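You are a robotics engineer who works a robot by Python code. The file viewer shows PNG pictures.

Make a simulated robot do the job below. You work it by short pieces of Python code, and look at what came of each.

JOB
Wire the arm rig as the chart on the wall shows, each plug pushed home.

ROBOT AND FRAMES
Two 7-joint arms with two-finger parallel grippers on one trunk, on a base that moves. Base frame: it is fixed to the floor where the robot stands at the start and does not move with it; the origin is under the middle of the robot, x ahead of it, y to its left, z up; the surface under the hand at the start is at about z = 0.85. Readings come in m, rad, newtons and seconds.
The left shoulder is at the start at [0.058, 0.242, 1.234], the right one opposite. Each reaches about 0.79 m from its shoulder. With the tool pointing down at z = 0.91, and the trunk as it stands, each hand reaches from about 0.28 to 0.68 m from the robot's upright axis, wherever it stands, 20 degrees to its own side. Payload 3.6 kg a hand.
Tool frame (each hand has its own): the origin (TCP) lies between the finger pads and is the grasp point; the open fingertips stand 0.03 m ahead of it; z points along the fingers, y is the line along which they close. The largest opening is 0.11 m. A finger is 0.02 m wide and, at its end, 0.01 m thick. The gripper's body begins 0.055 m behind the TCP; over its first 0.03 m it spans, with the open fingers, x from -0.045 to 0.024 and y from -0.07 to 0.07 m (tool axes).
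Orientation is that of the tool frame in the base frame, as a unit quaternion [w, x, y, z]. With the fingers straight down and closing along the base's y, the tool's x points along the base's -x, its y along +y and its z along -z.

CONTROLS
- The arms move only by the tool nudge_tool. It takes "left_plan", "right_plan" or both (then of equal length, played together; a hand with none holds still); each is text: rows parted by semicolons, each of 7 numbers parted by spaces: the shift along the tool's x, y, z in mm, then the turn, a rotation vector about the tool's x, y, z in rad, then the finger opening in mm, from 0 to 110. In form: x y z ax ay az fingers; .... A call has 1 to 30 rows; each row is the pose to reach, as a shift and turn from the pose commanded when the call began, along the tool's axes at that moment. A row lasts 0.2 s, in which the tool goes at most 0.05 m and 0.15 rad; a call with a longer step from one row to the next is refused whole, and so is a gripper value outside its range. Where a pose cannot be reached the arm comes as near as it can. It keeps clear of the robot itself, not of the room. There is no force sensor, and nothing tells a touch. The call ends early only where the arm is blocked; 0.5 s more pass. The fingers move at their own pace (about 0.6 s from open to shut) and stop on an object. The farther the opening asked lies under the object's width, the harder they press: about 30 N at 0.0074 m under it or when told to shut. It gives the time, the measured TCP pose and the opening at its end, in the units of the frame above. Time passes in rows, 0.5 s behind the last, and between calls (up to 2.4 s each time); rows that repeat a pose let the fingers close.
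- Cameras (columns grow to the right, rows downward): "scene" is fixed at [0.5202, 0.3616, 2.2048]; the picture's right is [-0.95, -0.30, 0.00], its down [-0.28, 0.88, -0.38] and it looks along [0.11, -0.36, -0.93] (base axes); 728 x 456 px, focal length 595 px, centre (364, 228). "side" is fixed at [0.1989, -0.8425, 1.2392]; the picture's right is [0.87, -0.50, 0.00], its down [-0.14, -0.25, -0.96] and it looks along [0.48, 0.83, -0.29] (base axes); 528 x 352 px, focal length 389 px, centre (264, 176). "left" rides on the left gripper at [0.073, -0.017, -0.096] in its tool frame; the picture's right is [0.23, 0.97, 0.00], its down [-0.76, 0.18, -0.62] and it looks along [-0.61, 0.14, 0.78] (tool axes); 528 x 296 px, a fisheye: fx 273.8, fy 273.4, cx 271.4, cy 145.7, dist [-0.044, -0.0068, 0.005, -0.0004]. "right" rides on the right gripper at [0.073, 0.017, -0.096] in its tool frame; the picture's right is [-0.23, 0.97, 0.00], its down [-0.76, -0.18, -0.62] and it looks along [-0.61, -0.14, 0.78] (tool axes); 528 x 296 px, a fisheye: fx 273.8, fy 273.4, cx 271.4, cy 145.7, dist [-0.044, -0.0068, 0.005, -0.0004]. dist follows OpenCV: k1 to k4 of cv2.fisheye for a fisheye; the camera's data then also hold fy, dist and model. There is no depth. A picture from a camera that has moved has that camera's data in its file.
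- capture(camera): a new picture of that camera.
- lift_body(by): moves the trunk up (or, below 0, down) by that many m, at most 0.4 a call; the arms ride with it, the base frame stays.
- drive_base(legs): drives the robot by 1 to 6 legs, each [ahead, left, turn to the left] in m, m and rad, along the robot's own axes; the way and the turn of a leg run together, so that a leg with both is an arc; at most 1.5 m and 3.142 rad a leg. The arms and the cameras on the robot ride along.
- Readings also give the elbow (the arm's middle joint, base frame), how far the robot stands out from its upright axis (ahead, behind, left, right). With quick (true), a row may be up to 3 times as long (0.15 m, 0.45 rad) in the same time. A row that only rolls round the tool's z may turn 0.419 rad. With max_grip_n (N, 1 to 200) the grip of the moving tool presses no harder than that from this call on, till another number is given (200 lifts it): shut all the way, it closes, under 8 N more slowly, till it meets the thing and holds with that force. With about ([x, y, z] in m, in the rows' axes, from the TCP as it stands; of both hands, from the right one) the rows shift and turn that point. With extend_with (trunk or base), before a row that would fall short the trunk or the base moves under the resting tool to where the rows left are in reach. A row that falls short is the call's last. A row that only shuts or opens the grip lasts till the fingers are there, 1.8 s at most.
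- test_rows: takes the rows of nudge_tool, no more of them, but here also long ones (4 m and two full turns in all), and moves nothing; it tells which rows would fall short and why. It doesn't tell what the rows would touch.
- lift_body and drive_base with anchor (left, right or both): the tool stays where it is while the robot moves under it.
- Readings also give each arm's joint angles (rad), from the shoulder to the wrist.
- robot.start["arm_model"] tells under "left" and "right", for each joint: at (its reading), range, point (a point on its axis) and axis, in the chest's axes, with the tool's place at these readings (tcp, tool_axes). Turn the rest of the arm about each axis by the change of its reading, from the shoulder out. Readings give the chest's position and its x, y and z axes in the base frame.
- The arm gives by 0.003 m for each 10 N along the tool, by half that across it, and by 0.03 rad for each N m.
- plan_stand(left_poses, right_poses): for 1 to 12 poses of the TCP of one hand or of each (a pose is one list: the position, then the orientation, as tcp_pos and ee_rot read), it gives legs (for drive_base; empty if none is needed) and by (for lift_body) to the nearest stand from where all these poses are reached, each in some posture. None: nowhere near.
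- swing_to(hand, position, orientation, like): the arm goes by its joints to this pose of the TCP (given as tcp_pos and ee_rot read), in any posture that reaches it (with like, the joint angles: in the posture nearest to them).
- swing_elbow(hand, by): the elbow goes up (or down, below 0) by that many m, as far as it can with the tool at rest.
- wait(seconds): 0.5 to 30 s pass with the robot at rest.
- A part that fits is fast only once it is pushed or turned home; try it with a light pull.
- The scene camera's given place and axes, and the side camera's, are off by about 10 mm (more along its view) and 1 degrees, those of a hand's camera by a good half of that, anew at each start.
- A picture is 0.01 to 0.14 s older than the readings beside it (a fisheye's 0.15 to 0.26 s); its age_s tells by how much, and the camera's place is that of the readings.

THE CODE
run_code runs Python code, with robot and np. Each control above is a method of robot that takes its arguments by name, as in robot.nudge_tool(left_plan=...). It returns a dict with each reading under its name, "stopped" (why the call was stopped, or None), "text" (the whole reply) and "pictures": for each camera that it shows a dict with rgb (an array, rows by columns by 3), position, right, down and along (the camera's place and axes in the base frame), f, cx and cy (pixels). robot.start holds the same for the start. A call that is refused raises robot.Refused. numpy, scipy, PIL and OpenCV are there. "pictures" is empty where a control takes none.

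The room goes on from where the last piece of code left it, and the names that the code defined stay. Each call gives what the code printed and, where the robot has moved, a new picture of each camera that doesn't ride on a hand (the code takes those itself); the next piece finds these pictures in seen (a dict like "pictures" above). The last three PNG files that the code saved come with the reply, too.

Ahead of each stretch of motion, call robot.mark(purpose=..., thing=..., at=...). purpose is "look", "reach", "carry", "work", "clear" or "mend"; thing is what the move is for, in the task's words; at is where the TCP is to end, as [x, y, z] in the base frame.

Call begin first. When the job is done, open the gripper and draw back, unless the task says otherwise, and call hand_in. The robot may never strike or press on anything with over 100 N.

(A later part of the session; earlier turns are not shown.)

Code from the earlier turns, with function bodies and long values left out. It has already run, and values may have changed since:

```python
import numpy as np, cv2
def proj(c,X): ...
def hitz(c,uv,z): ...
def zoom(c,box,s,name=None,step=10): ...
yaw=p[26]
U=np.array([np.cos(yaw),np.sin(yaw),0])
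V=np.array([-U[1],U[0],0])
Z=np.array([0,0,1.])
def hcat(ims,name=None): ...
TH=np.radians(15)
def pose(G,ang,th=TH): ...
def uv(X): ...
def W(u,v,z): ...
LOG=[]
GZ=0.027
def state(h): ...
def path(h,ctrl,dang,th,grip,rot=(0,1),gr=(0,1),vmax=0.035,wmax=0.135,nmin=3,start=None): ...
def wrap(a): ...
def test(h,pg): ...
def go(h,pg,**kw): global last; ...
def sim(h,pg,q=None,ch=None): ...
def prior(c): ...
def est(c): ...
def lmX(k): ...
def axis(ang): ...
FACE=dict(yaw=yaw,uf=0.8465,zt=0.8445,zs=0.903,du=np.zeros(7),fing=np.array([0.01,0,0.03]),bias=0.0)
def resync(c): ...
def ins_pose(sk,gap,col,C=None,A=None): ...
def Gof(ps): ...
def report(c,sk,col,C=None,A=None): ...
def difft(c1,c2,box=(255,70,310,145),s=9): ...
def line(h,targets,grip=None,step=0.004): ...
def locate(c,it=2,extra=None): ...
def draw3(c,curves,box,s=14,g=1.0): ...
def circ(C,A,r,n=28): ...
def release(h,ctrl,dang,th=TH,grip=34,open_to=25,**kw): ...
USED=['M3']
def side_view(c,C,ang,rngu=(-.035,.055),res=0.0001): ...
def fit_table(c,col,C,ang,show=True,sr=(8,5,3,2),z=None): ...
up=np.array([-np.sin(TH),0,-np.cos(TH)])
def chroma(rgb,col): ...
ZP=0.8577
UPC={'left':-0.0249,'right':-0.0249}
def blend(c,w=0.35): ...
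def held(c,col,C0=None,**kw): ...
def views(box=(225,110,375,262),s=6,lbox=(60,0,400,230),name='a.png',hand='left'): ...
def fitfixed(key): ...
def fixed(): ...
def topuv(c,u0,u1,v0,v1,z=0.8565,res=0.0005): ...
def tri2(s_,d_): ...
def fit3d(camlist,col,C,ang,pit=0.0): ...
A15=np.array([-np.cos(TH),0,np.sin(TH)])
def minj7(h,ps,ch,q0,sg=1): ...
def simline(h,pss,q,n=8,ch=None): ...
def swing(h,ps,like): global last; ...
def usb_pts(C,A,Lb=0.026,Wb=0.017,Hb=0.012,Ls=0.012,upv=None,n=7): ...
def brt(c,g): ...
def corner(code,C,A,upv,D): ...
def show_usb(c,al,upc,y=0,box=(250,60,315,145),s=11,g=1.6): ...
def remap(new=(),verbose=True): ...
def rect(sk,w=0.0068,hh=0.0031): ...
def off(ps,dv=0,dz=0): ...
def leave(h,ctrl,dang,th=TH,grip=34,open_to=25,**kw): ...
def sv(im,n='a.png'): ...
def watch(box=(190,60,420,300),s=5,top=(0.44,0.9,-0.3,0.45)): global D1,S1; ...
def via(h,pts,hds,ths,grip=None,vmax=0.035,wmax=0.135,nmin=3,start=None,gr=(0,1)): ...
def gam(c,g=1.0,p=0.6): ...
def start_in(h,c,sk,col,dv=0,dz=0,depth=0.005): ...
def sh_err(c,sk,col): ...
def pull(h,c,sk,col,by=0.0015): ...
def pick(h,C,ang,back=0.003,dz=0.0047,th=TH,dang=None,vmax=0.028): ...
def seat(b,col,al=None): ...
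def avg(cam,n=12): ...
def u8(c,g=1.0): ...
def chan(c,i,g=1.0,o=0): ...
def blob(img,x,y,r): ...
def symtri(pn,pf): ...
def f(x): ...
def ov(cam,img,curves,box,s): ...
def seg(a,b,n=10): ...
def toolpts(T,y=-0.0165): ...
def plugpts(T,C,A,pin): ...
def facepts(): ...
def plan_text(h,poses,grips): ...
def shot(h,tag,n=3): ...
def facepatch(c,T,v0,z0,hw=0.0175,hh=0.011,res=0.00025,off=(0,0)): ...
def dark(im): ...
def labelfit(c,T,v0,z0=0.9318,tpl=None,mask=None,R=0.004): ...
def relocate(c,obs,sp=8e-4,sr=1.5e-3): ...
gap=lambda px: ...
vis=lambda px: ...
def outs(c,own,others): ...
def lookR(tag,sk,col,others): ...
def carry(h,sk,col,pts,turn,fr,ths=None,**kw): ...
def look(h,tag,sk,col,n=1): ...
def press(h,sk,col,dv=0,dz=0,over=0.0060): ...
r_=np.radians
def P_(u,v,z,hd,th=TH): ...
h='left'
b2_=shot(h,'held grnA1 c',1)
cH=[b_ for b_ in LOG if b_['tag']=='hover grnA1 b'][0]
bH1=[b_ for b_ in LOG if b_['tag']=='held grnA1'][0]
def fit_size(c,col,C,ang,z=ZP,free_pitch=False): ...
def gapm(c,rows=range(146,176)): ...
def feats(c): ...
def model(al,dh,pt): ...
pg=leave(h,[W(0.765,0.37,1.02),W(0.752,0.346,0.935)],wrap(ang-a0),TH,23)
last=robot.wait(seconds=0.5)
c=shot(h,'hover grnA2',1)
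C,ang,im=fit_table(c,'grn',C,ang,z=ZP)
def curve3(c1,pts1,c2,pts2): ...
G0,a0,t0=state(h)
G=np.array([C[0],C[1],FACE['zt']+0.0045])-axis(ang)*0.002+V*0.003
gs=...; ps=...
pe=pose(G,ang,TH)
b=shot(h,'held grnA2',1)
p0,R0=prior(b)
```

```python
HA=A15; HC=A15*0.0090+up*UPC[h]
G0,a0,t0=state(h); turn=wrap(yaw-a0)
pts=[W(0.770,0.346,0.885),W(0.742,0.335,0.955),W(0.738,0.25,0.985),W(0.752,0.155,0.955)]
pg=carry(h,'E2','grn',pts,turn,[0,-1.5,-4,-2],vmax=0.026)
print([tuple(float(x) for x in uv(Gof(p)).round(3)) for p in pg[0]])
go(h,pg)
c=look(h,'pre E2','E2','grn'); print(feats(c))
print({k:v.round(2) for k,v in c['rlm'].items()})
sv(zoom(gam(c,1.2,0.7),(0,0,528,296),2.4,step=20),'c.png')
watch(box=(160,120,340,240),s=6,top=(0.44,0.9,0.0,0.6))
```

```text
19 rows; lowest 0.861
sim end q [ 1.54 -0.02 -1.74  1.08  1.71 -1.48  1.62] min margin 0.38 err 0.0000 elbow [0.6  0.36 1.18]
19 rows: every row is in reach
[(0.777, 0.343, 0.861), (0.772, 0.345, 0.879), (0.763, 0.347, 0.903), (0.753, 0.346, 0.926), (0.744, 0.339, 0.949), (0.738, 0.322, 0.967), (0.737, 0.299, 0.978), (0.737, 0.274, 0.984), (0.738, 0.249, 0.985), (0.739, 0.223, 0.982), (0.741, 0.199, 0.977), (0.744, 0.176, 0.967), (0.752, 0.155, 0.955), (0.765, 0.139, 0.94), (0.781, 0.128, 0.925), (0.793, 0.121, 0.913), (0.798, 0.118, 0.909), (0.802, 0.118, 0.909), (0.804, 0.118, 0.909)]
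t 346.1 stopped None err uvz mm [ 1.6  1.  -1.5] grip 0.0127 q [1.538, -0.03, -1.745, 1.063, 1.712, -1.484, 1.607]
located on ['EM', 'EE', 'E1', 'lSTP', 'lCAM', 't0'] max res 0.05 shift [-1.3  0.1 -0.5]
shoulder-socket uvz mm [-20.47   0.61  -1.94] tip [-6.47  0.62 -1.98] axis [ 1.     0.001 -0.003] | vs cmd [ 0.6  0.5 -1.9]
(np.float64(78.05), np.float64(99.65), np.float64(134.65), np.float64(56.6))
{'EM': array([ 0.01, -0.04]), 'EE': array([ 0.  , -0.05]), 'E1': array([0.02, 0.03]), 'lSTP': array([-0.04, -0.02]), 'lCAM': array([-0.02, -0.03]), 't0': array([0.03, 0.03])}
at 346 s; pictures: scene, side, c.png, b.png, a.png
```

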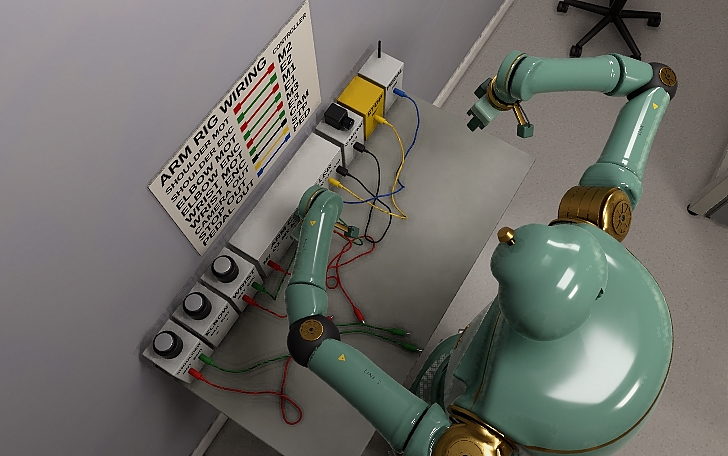

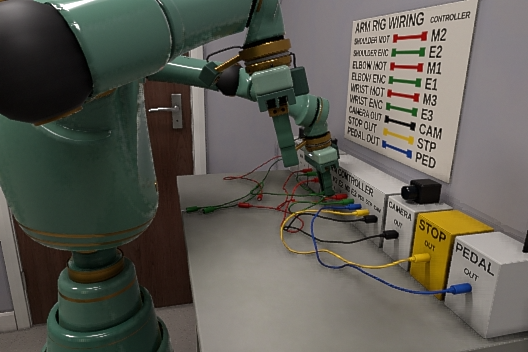

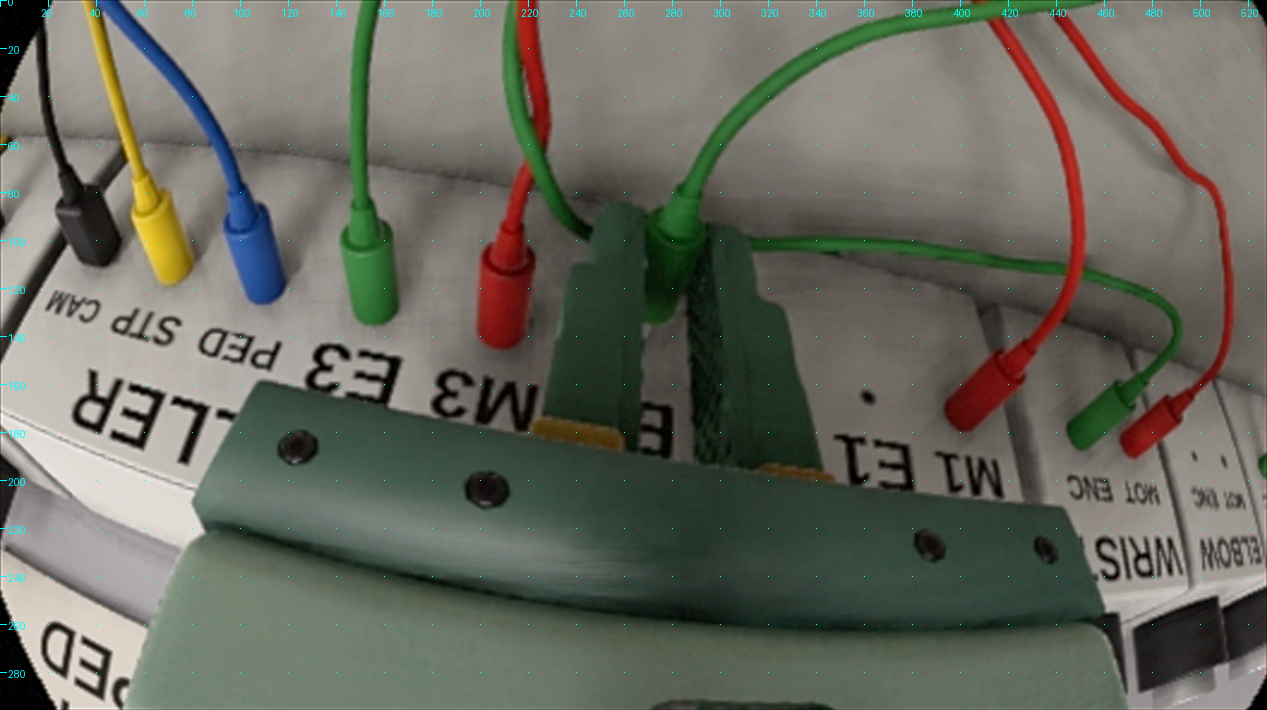

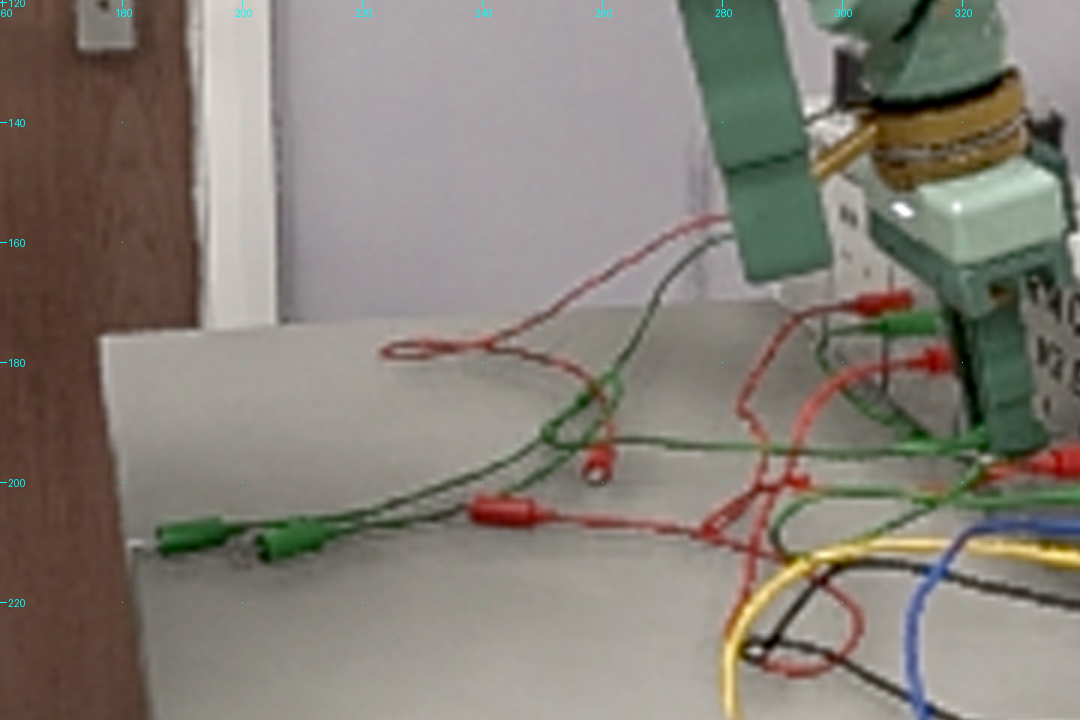

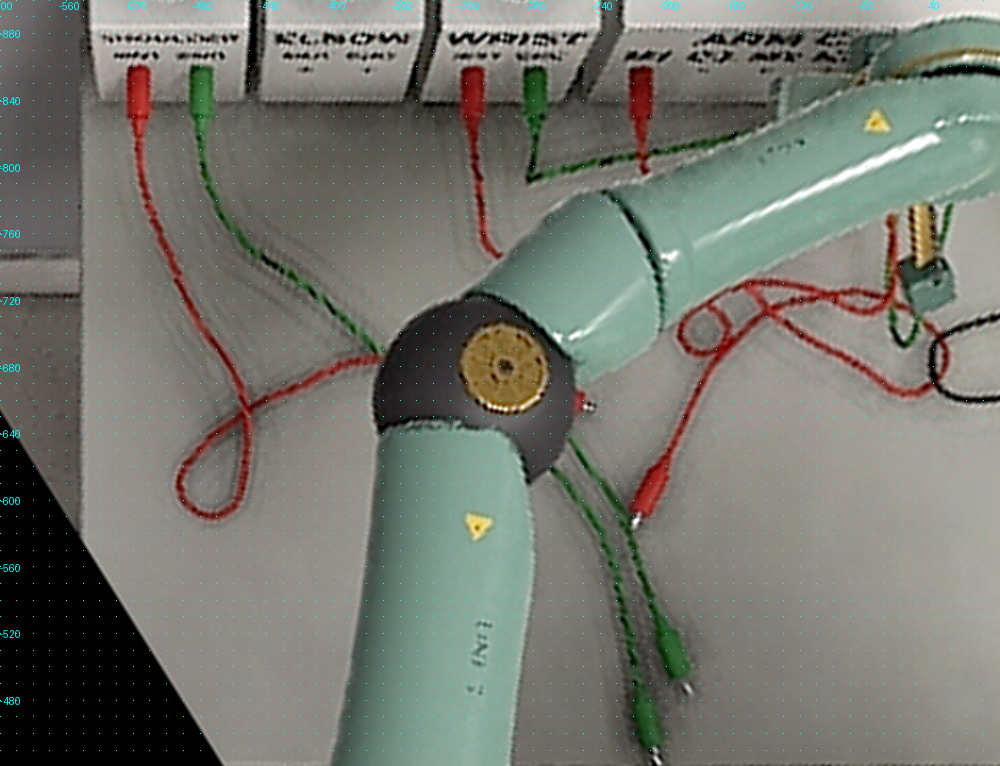

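```python
c=start_in(h,c,'E2','grn',dv=-0.0001,dz=-0.0001,depth=0.005); print(feats(c))
print({k:v.round(2) for k,v in c['rlm'].items()})
sv(zoom(gam(c,1.3,0.6),(180,60,340,200),6),'a.png')
```

```text
t 347.6 stopped None err uvz mm [-0.5 -0.8 -0.3] grip 0.0127 q [1.531, -0.049, -1.728, 0.997, 1.716, -1.475, 1.553]
located on ['EM', 'EE', 'E1', 'lE1', 'lE3', 'lPED', 'lSTP', 'lCAM', 't0'] max res 0.09 shift [-0.6  0.3  0.6]
shoulder-socket uvz mm [-10.21  -0.27   0.32] tip [ 3.79 -0.29  0.24] axis [ 1.    -0.002 -0.005] | vs cmd [-1.1 -0.   0.5]
(np.float64(78.1), np.float64(99.7), np.float64(136.1), np.float64(58.0))
{'EM': array([-0.09,  0.01]), 'EE': array([-0.09,  0.01]), 'E1': array([0.02, 0.02]), 'lE1': array([0.09, 0.05]), 'lE3': array([ 0.02, -0.03]), 'lPED': array([-0.05, -0.01]), 'lSTP': array([-0.03, -0.01]), 'lCAM': array([-0.04, -0.03]), 't0': array([ 0.02, -0.  ])}
at 348 s; pictures: scene, side, a.png
```

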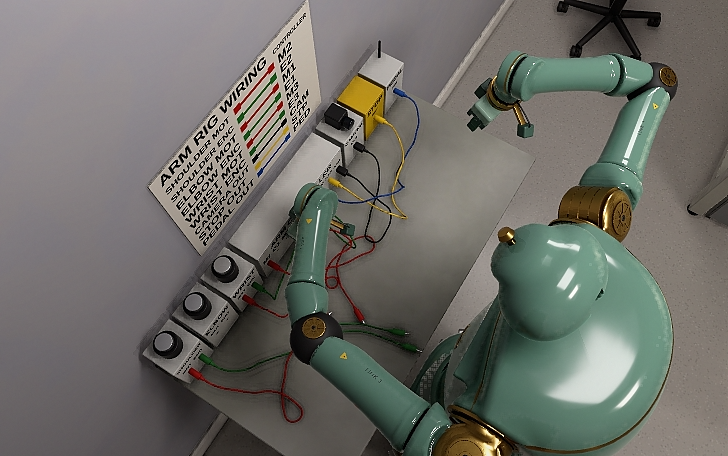

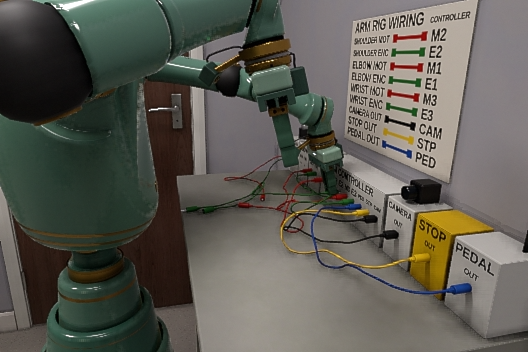

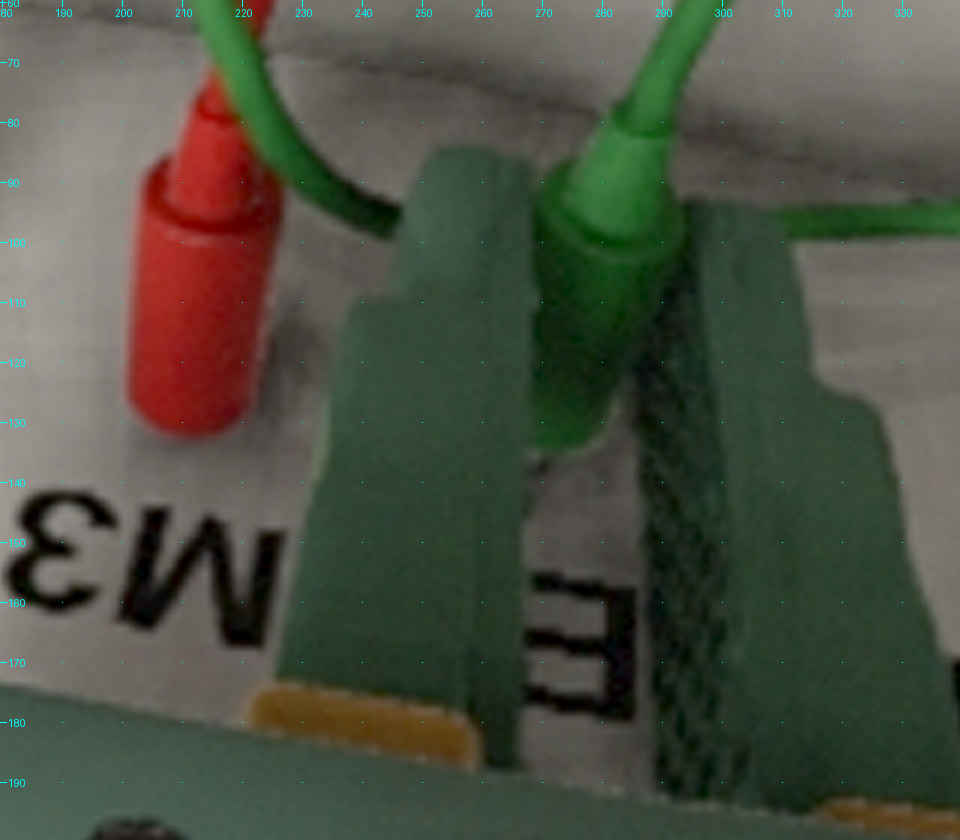

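```python
c1=press(h,'E2','grn',dv=-0.0001,dz=-0.0001); print(feats(c1))
e=sh_err(c1,'E2','grn')[0]
ims=[zoom(gam(c1,1.5,0.6),(190,70,330,170),4.5)]
if abs(e)<0.9:
    c2=pull(h,c1,'E2','grn'); ims.append(zoom(gam(c2,1.5,0.6),(190,70,330,170),4.5)); print(feats(c2))
sv(hcat(ims),'c.png')
watch(box=(160,120,360,240),s=6,top=(0.42,0.9,0.0,0.6))
```

```text
t 348.8 stopped None err uvz mm [-6.7 -0.8  1.9] grip 0.0127 q [1.518, -0.086, -1.707, 0.894, 1.735, -1.478, 1.477]
located on ['EE', 'lM1', 'E1', 'lE1', 'lE3', 'lPED', 'lSTP', 'lCAM', 't0', 't1'] max res 0.08 shift [ 0.2  0.3 -0. ]
shoulder-socket uvz mm [-1.02 -0.13  0.4 ] tip [12.97 -0.2   0.16] axis [ 1.    -0.004 -0.017] | vs cmd [-6.6  0.1  0.9]
(np.float64(78.65), np.float64(99.7), np.float64(136.4), np.float64(57.75))
at 349 s; pictures: scene, side, c.png, b.png, a.png
```

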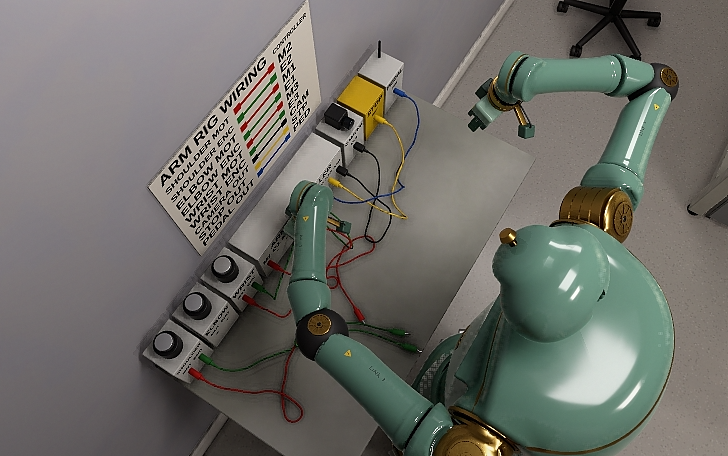

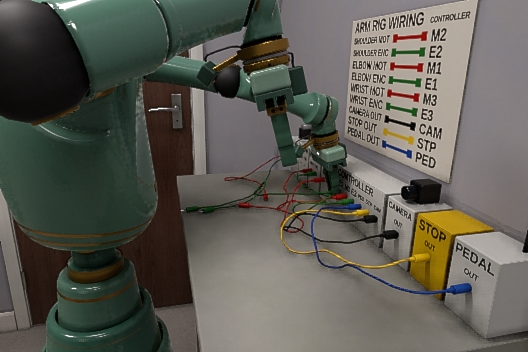

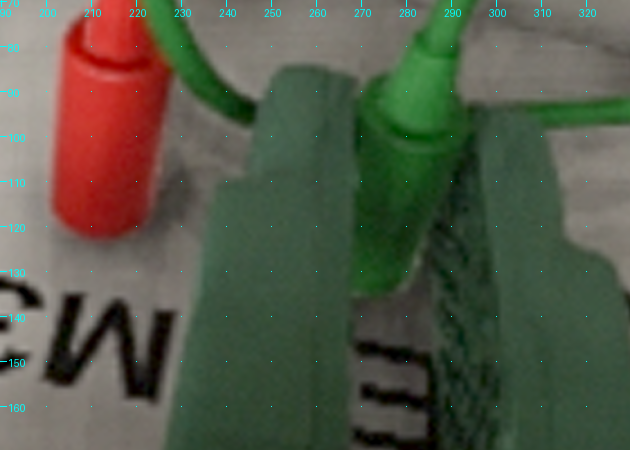

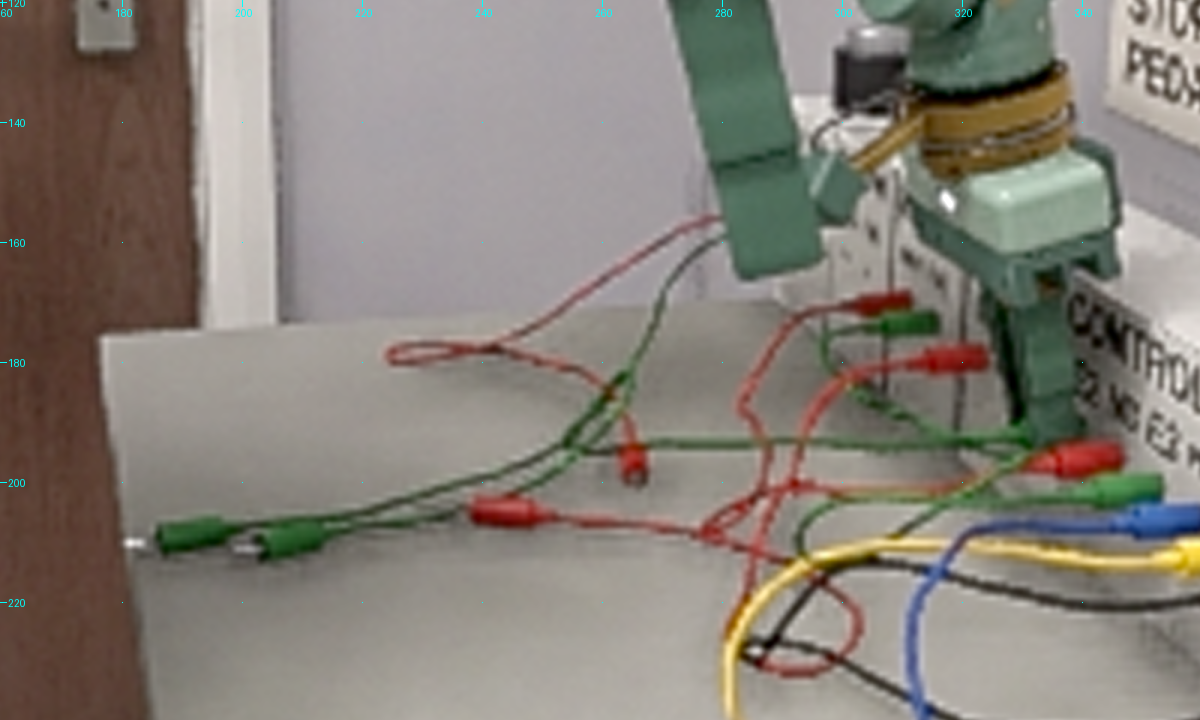

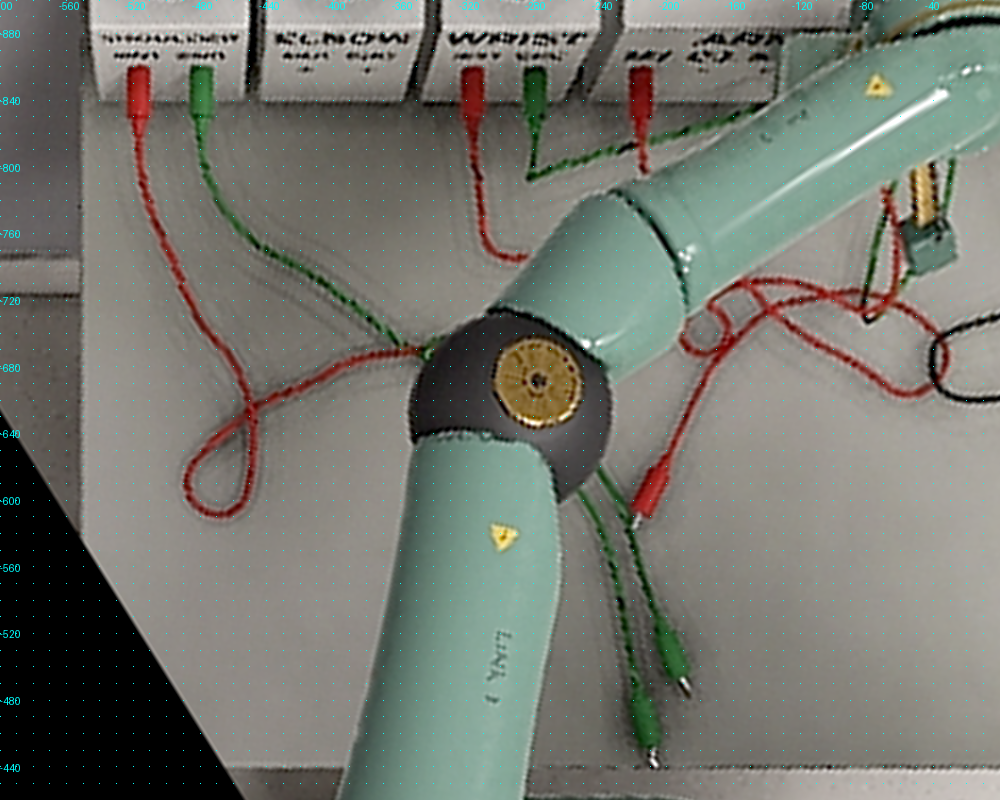

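```python
print(last['text'])
c1b=look(h,'home E2 b','E2','grn'); print(feats(c1b))
print([ (b_['tag'],b_['base']) for b_ in LOG[-8:]])
# where the M3 plug's front rim lies against the model, as a check of the located pose
cam=est(c1b)
for k,col in [('M3','red'),('E3','grn'),('E2','grn')]:
    X=np.array([lmX(k)+Z*0.0066,lmX(k)+Z*0.0045-U*0.0266,lmX(k)+Z*0.0066-U*0.0266]); print(k,proj(cam,X).round(2).tolist())
sv(zoom(gam(c1b,1.6,0.55),(130,55,310,160),7),'a.png')
Dm=avg('side',20); sv(zoom(gam(Dm,1.3,0.7),(310,170,370,215),18,step=5),'b.png')
```

```text
t: 348.8
left_tcp_pos: [0.8194, -0.0991, 0.9365]
left_ee_rot: [0.12, 0.132, 0.984, -0.018]
left_grip_width: 0.0127
left_joint angles: [1.518, -0.086, -1.707, 0.894, 1.735, -1.478, 1.477]
left_elbow: [0.6606, 0.1742, 1.1765]
right_tcp_pos: [0.4897, -0.3781, 1.1263]
right_ee_rot: [0.125, 0.258, 0.957, -0.031]
right_grip_width: 0.0335
right_joint angles: [2.491, 1.609, -2.047, 2.354, 2.278, -2.084, 1.71]
right_elbow: [0.1957, -0.4674, 1.2318]
left joints allow a turn about the tool's z of: [4.363, -1.571]
trunk travel left (down, up): [-0.346, 0.417]
robot x, y, heading: [0.2643, 0.0869, -0.266]
stands out: [0.615, 0.316, 0.302, 0.621]
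chest position: [0.299, 0.078, 1.2309]
chest axes: [[0.9594, -0.2604, -0.1079], [0.2619, 0.9651, -0.0001], [0.1042, -0.0282, 0.9942]]
located on ['EE', 'lM1', 'E1', 'lE1', 'lE3', 'lPED', 'lSTP', 'lCAM', 't0', 't1'] max res 0.07 shift [ 0.3  0.3 -0. ]
shoulder-socket uvz mm [-0.94 -0.11  0.41] tip [13.06 -0.18  0.16] axis [ 1.    -0.005 -0.018] | vs cmd [-6.5  0.1  0.9]
(np.float64(78.75), np.float64(99.7), np.float64(136.75), np.float64(58.0))
[('home SE', [0.2644, 0.0869, -0.266]), ('pull SE', [0.2647, 0.0868, -0.266]), ('hover grnA2', [0.2645, 0.0868, -0.266]), ('held grnA2', [0.2645, 0.0868, -0.266]), ('pre E2', [0.2645, 0.0868, -0.266]), ('in E2', [0.2645, 0.0868, -0.266]), ('home E2', [0.2643, 0.0869, -0.266]), ('home E2 b', [0.2643, 0.0869, -0.266])]
M3 [[209.78, 122.88], [213.55, 86.59], [212.68, 89.26]]
E3 [[152.18, 112.29], [149.14, 76.09], [147.69, 78.59]]
E2 [[270.1, 134.32], [281.58, 99.94], [281.42, 102.72]]
at 349 s; pictures: a.png, b.png
```

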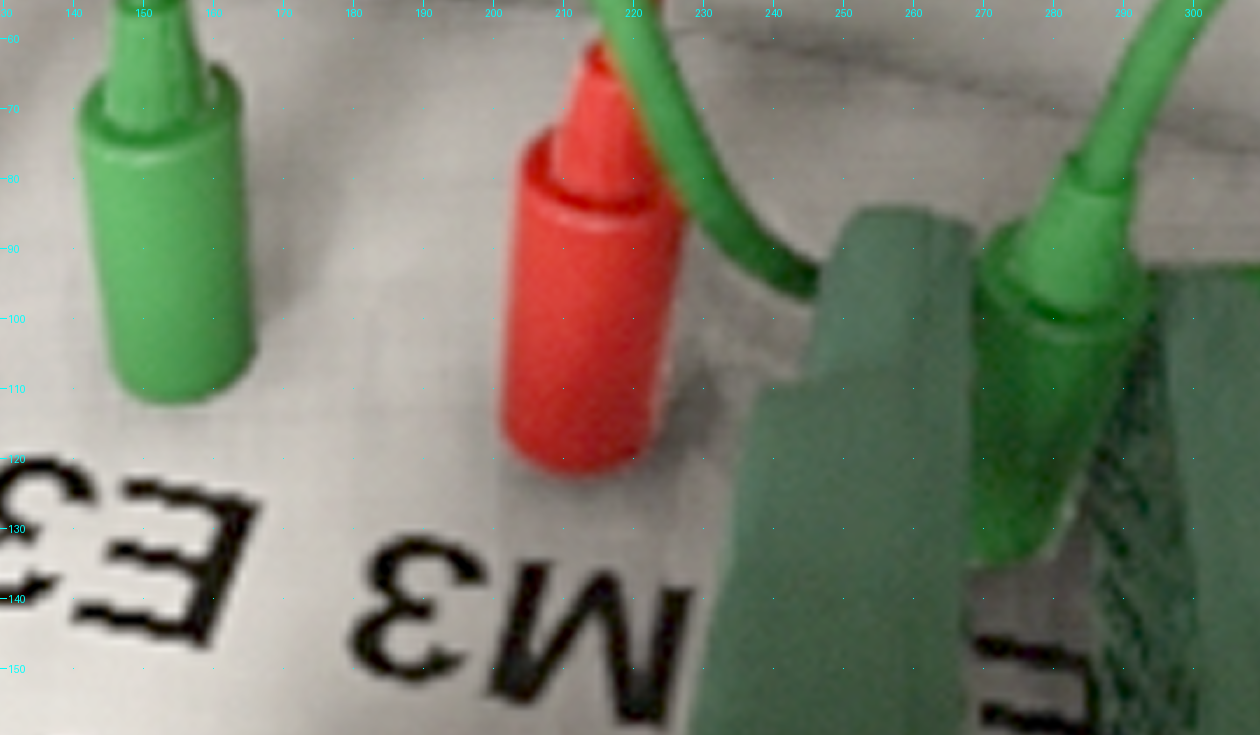

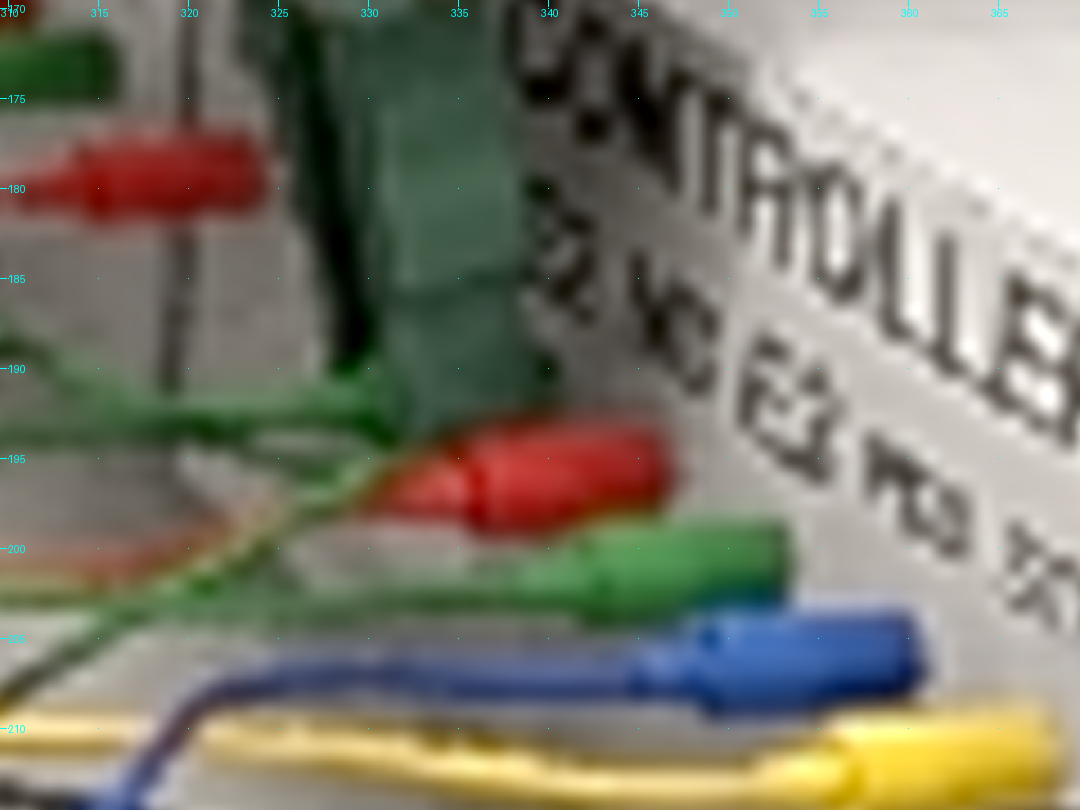

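```python
c2=pull(h,c1b,'E2','grn'); print(feats(c2))
sv(hcat([zoom(gam(x_,1.5,0.6),(190,70,330,170),4.5) for x_ in (c1b,c2)]),'c.png')
```

```text
t 349.7 stopped None err uvz mm [ 1.  -0.7  1.6] grip 0.0127 q [1.524, -0.065, -1.714, 0.946, 1.716, -1.47, 1.511]
located on ['EE', 'lM1', 'E1', 'lE1', 'lE3', 'lPED', 'lSTP', 'lCAM', 't0', 't1'] max res 0.16 shift [ 0.1  0.3 -0.3]
shoulder-socket uvz mm [-0.83 -0.08  0.41] tip [13.17 -0.13  0.35] axis [ 1.    -0.003 -0.005] | vs cmd [1.3 0.1 0.6]
(np.float64(78.45), np.float64(99.55), np.float64(136.55), np.float64(58.1))
at 350 s; pictures: scene, side, c.png
```

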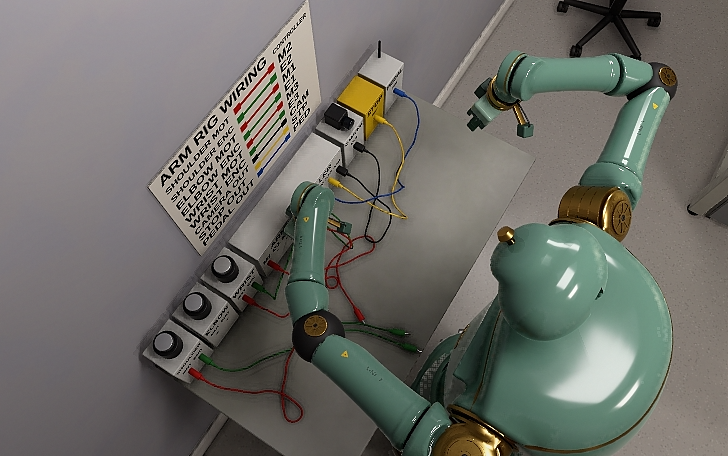

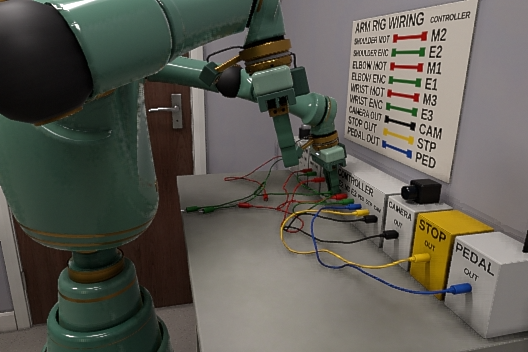

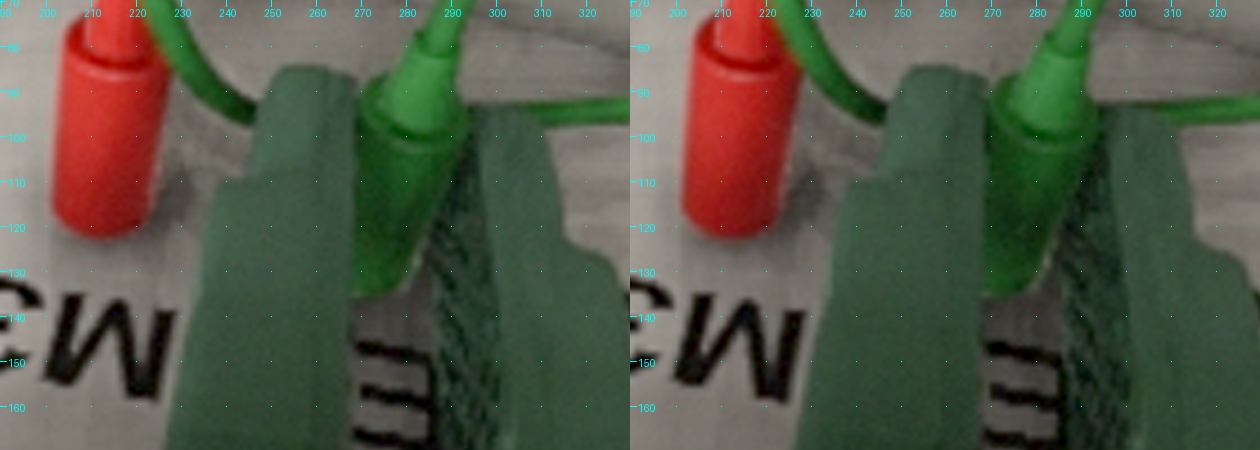

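```python
USED.append('E2')
G0,a0,t0=state(h)
pg=leave(h,[W(0.73,0.19,1.04),W(0.655,0.30,1.01)],r_(-90)-wrap(a0-yaw),TH,30,rot=(0.2,1.0))
sim(h,pg); test(h,pg)
robot.mark(purpose='clear',thing='green plug in E2',at=[float(x) for x in pg[0][-1][0]])
go(h,pg)
last=robot.wait(seconds=0.5)
c=shot(h,'over cluster',1)
sv(zoom(gam(c,1.2,0.7),(0,0,528,296),2.4,step=20),'c.png')
watch(box=(160,140,360,250),s=6,top=(0.42,0.9,0.0,0.6))
```

```text
sim end q [ 1.5   0.84 -1.38  2.03  2.11 -1.72  0.13] min margin 0.33 err 0.0000 elbow [0.52 0.61 1.19]
18 rows: every row is in reach
t 353.8 stopped None err uvz mm [-0.7  2.   0.8] grip 0.0296 q [1.536, 0.859, -1.433, 2.04, 2.105, -1.672, 0.105]
located on ['EE', 'lWE', 'lM1', 'E1', 'M2', 't6'] max res 0.23 shift [-0.4 -0.5  0.9]
at 354 s; pictures: scene, side, c.png, b.png, a.png
```

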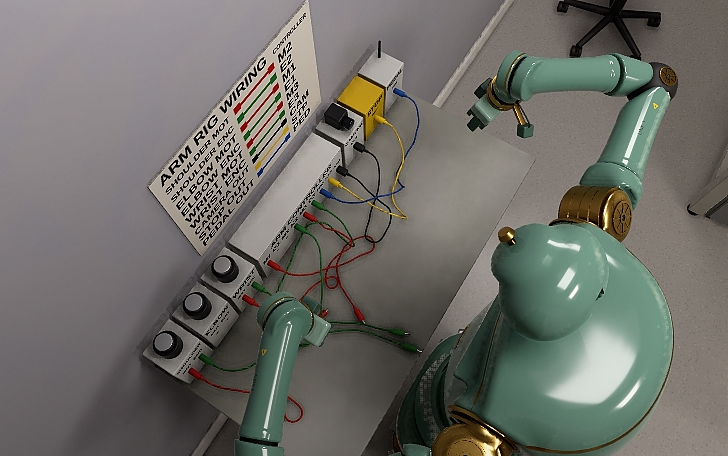

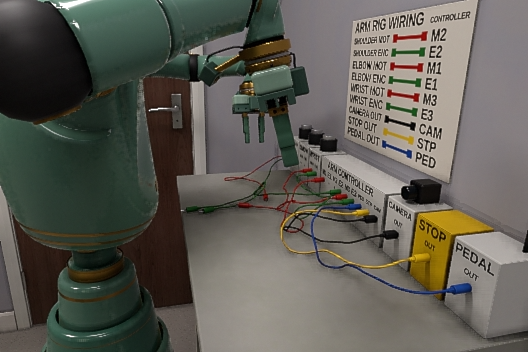

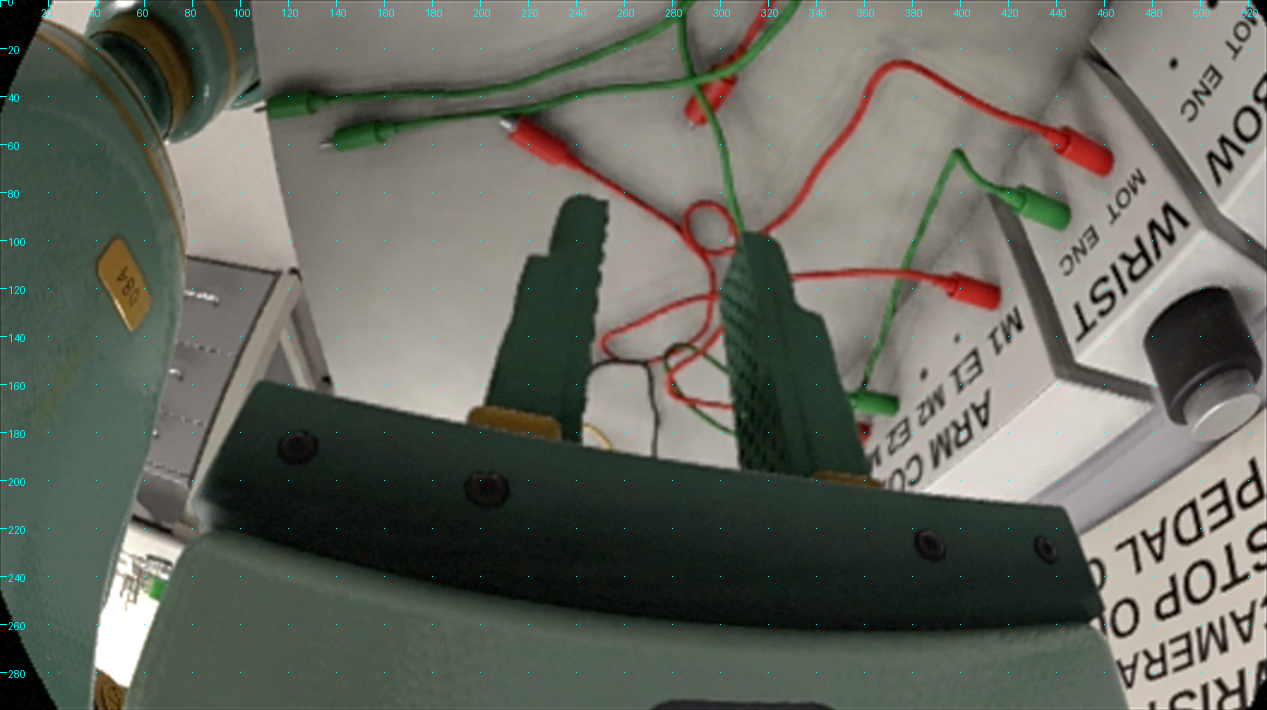

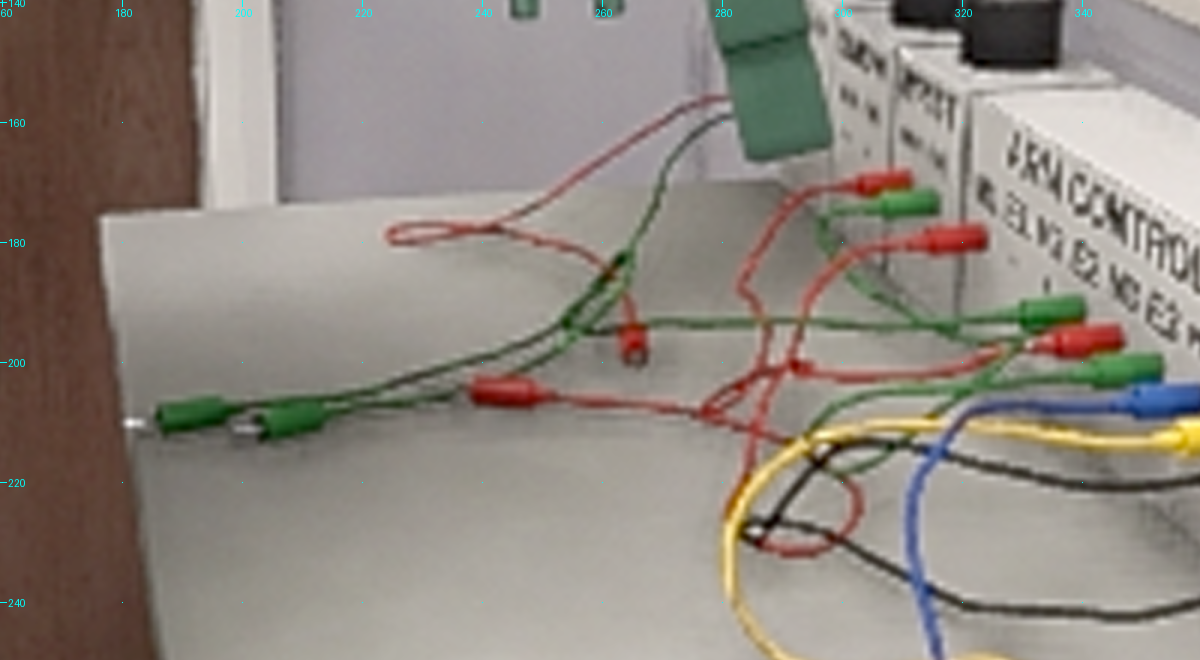

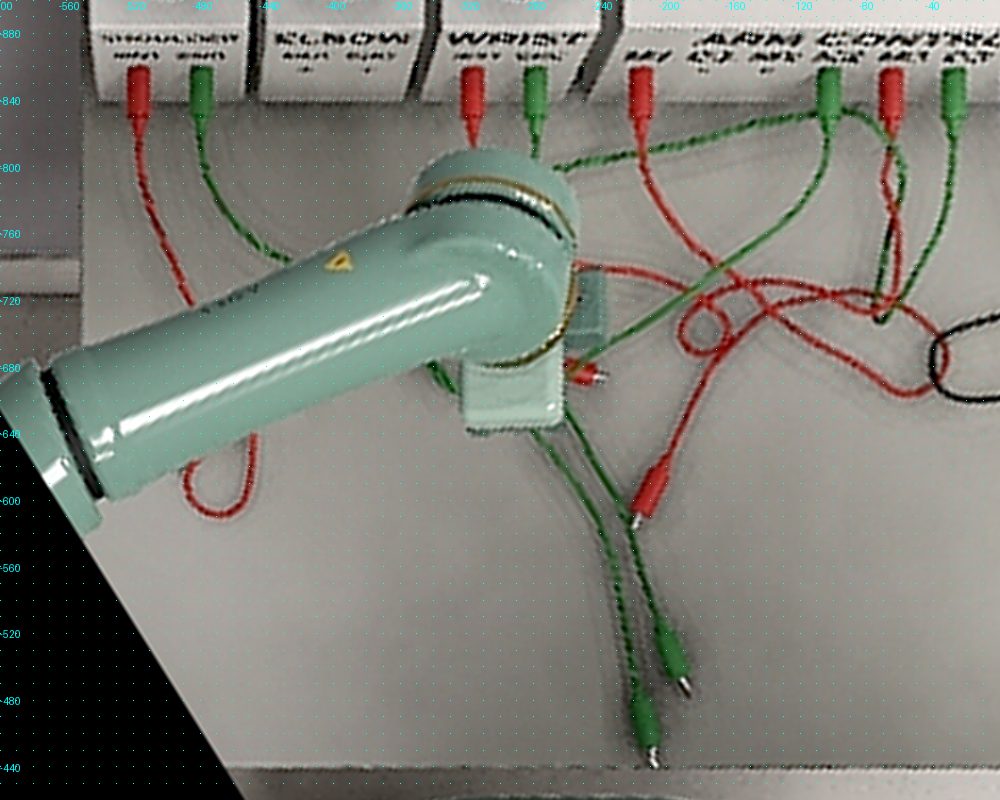

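```python
cC=c
sv(zoom(gam(c,1.3,0.6),(190,0,380,110),7),'a.png')
Dm=avg('side',24); sv(zoom(gam(Dm,1.3,0.7),(215,160,300,215),15,step=5),'b.png')
for nm,col,C0,a0 in [('B1','grn',W(0.509,0.198,ZP),-160),('B2','grn',W(0.465,0.213,ZP),-170),('b2','red',W(0.604,0.211,ZP),153),('A1','red',W(0.677,0.266,ZP),-102)]:
    try:
        r=fit_table(c,col,C0,yaw+r_(a0),z=ZP); globals()['F_'+nm]=r[:2]
    except Exception as e: print(nm,e)
for p_ in [(289,50),(298,40),(306,28),(318,8)]: print(p_,uv(hitz(est(c),np.array(p_,float),0.8566)).round(4))
```

```text
plug uv [0.5069 0.1963 0.8577] heading -157.9 moved [-2.1 -1.7  0. ] n 36 rms 0.49
plug uv [0.4663 0.2123 0.8577] heading -167.1 moved [ 1.3 -0.7  0. ] n 36 rms 0.44
plug uv [0.604  0.2102 0.8577] heading 153.6 moved [ 0.  -0.8  0. ] n 35 rms 0.36
plug uv [0.6775 0.2574 0.8577] heading -102.3 moved [ 0.5 -8.6  0. ] n 28 rms 0.63
(289, 50) [0.6751 0.2406 0.8566]
(298, 40) [0.6809 0.2567 0.8566]
(306, 28) [0.6847 0.2743 0.8566]
(318, 8) [0.6891 0.3018 0.8566]
at 354 s; pictures: a.png, b.png
```

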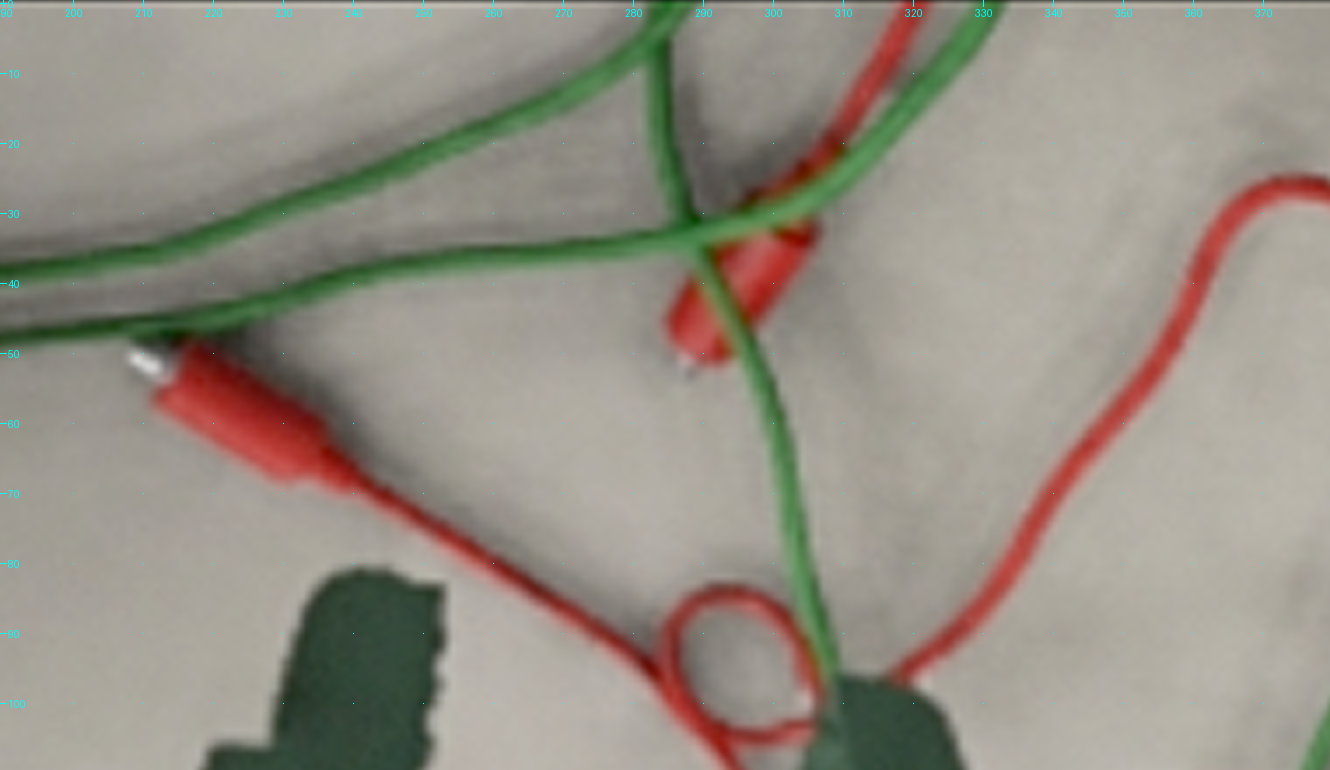

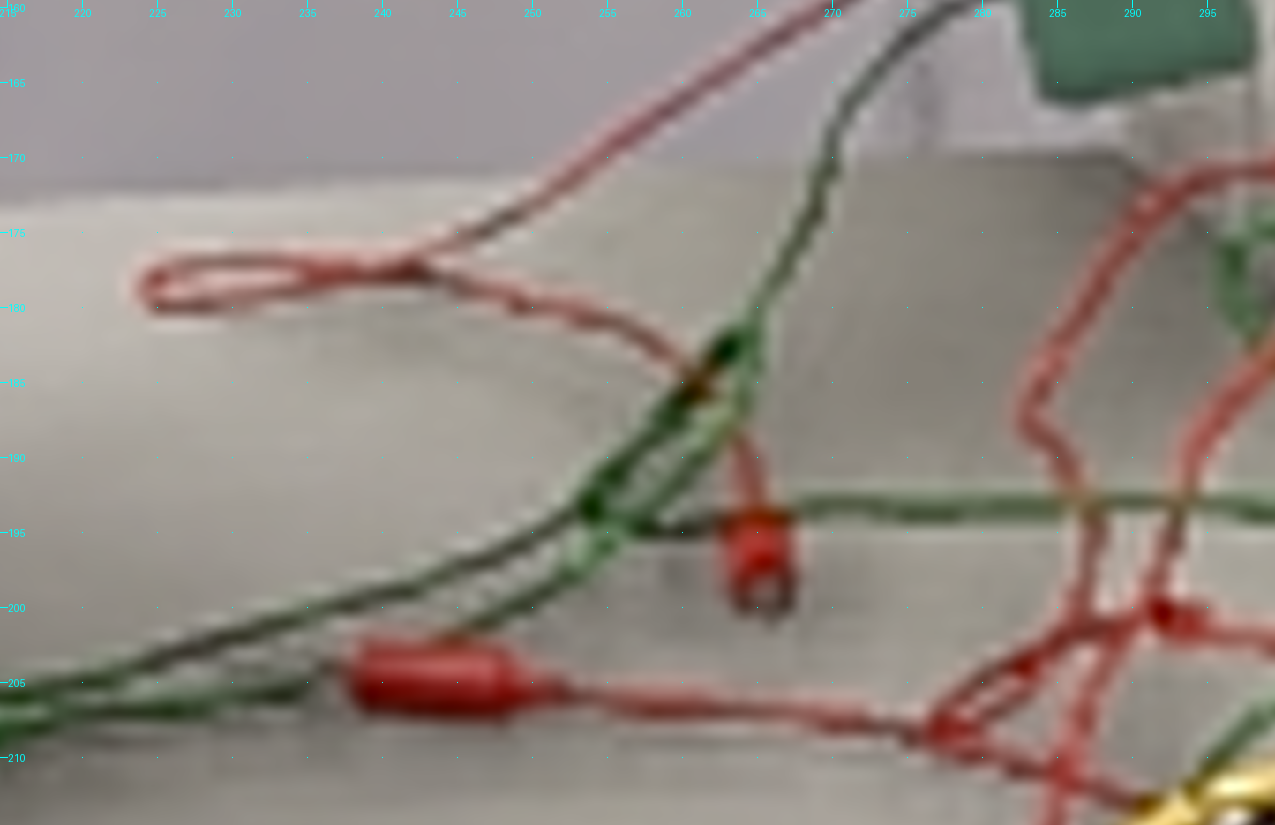

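```python
C,ang=F_B1
blend(c); resync(c)
G0,a0,t0=state(h)
Gh=np.array([C[0],C[1],0.93])-axis(ang)*0.008
pg=path(h,[W(0.57,0.235,1.0),Gh+Z*0.03,Gh],wrap(ang-a0),TH,22)
q=sim(h,pg); test(h,pg)
q=simline(h,[pose(np.array([C[0],C[1],0.855]),ang),P_(0.56,0.22,1.0,-120),P_(0.68,0.22,1.03,-60),ins_pose('E1',0.02,'grn')],q)
robot.mark(purpose='reach',thing='green plug',at=[float(x) for x in pose(C,ang)[0]])
go(h,pg)
last=robot.wait(seconds=0.5)
c=shot(h,'hover grnB1',1)
C,ang,im=fit_table(c,'grn',C,ang,z=ZP)
sv(zoom(gam(c,1.2,0.7),(0,0,528,296),2.4,step=20),'c.png')
watch(box=(160,140,360,250),s=6,top=(0.42,0.9,0.05,0.55))
S=avg('scene',12); sv(topuv(dict(S,rgb=S['rgb'].astype(np.uint8)),0.58,0.8,0.18,0.46,z=0.862,res=0.00025),'b.png')
```

```text
sim end q [ 1.33  0.47 -1.54  2.15  2.04 -1.83 -0.52] min margin 0.29 err 0.0000 elbow [0.57 0.51 1.13]
12 rows: every row is in reach
[0.51 0.2  0.86] [ 1.14  0.46 -1.59  2.05  1.81 -1.77 -0.62] e 0.0000 el [0.54 0.51 1.08]
[0.56 0.22 1.  ] [ 1.5   0.63 -1.45  2.21  2.12 -1.73 -0.  ] e 0.0000 el [0.56 0.56 1.19]
[0.68 0.22 1.03] [ 1.67  0.59 -1.53  1.97  1.97 -1.62  0.82] e 0.0000 el [0.57 0.55 1.23]
[0.8  0.19 0.91] [ 1.52  0.21 -1.7   1.3   1.65 -1.5   1.62] e 0.0000 el [0.6  0.43 1.18]
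t 357.3 stopped None err uvz mm [ 1.6 -1.6 -0.2] grip 0.0221 q [1.339, 0.466, -1.546, 2.138, 2.047, -1.81, -0.532]
plug uv [0.5075 0.1973 0.8577] heading -158.6 moved [0.6 1.  0. ] n 35 rms 0.21
at 358 s; pictures: scene, side, c.png, a.png, b.png
```

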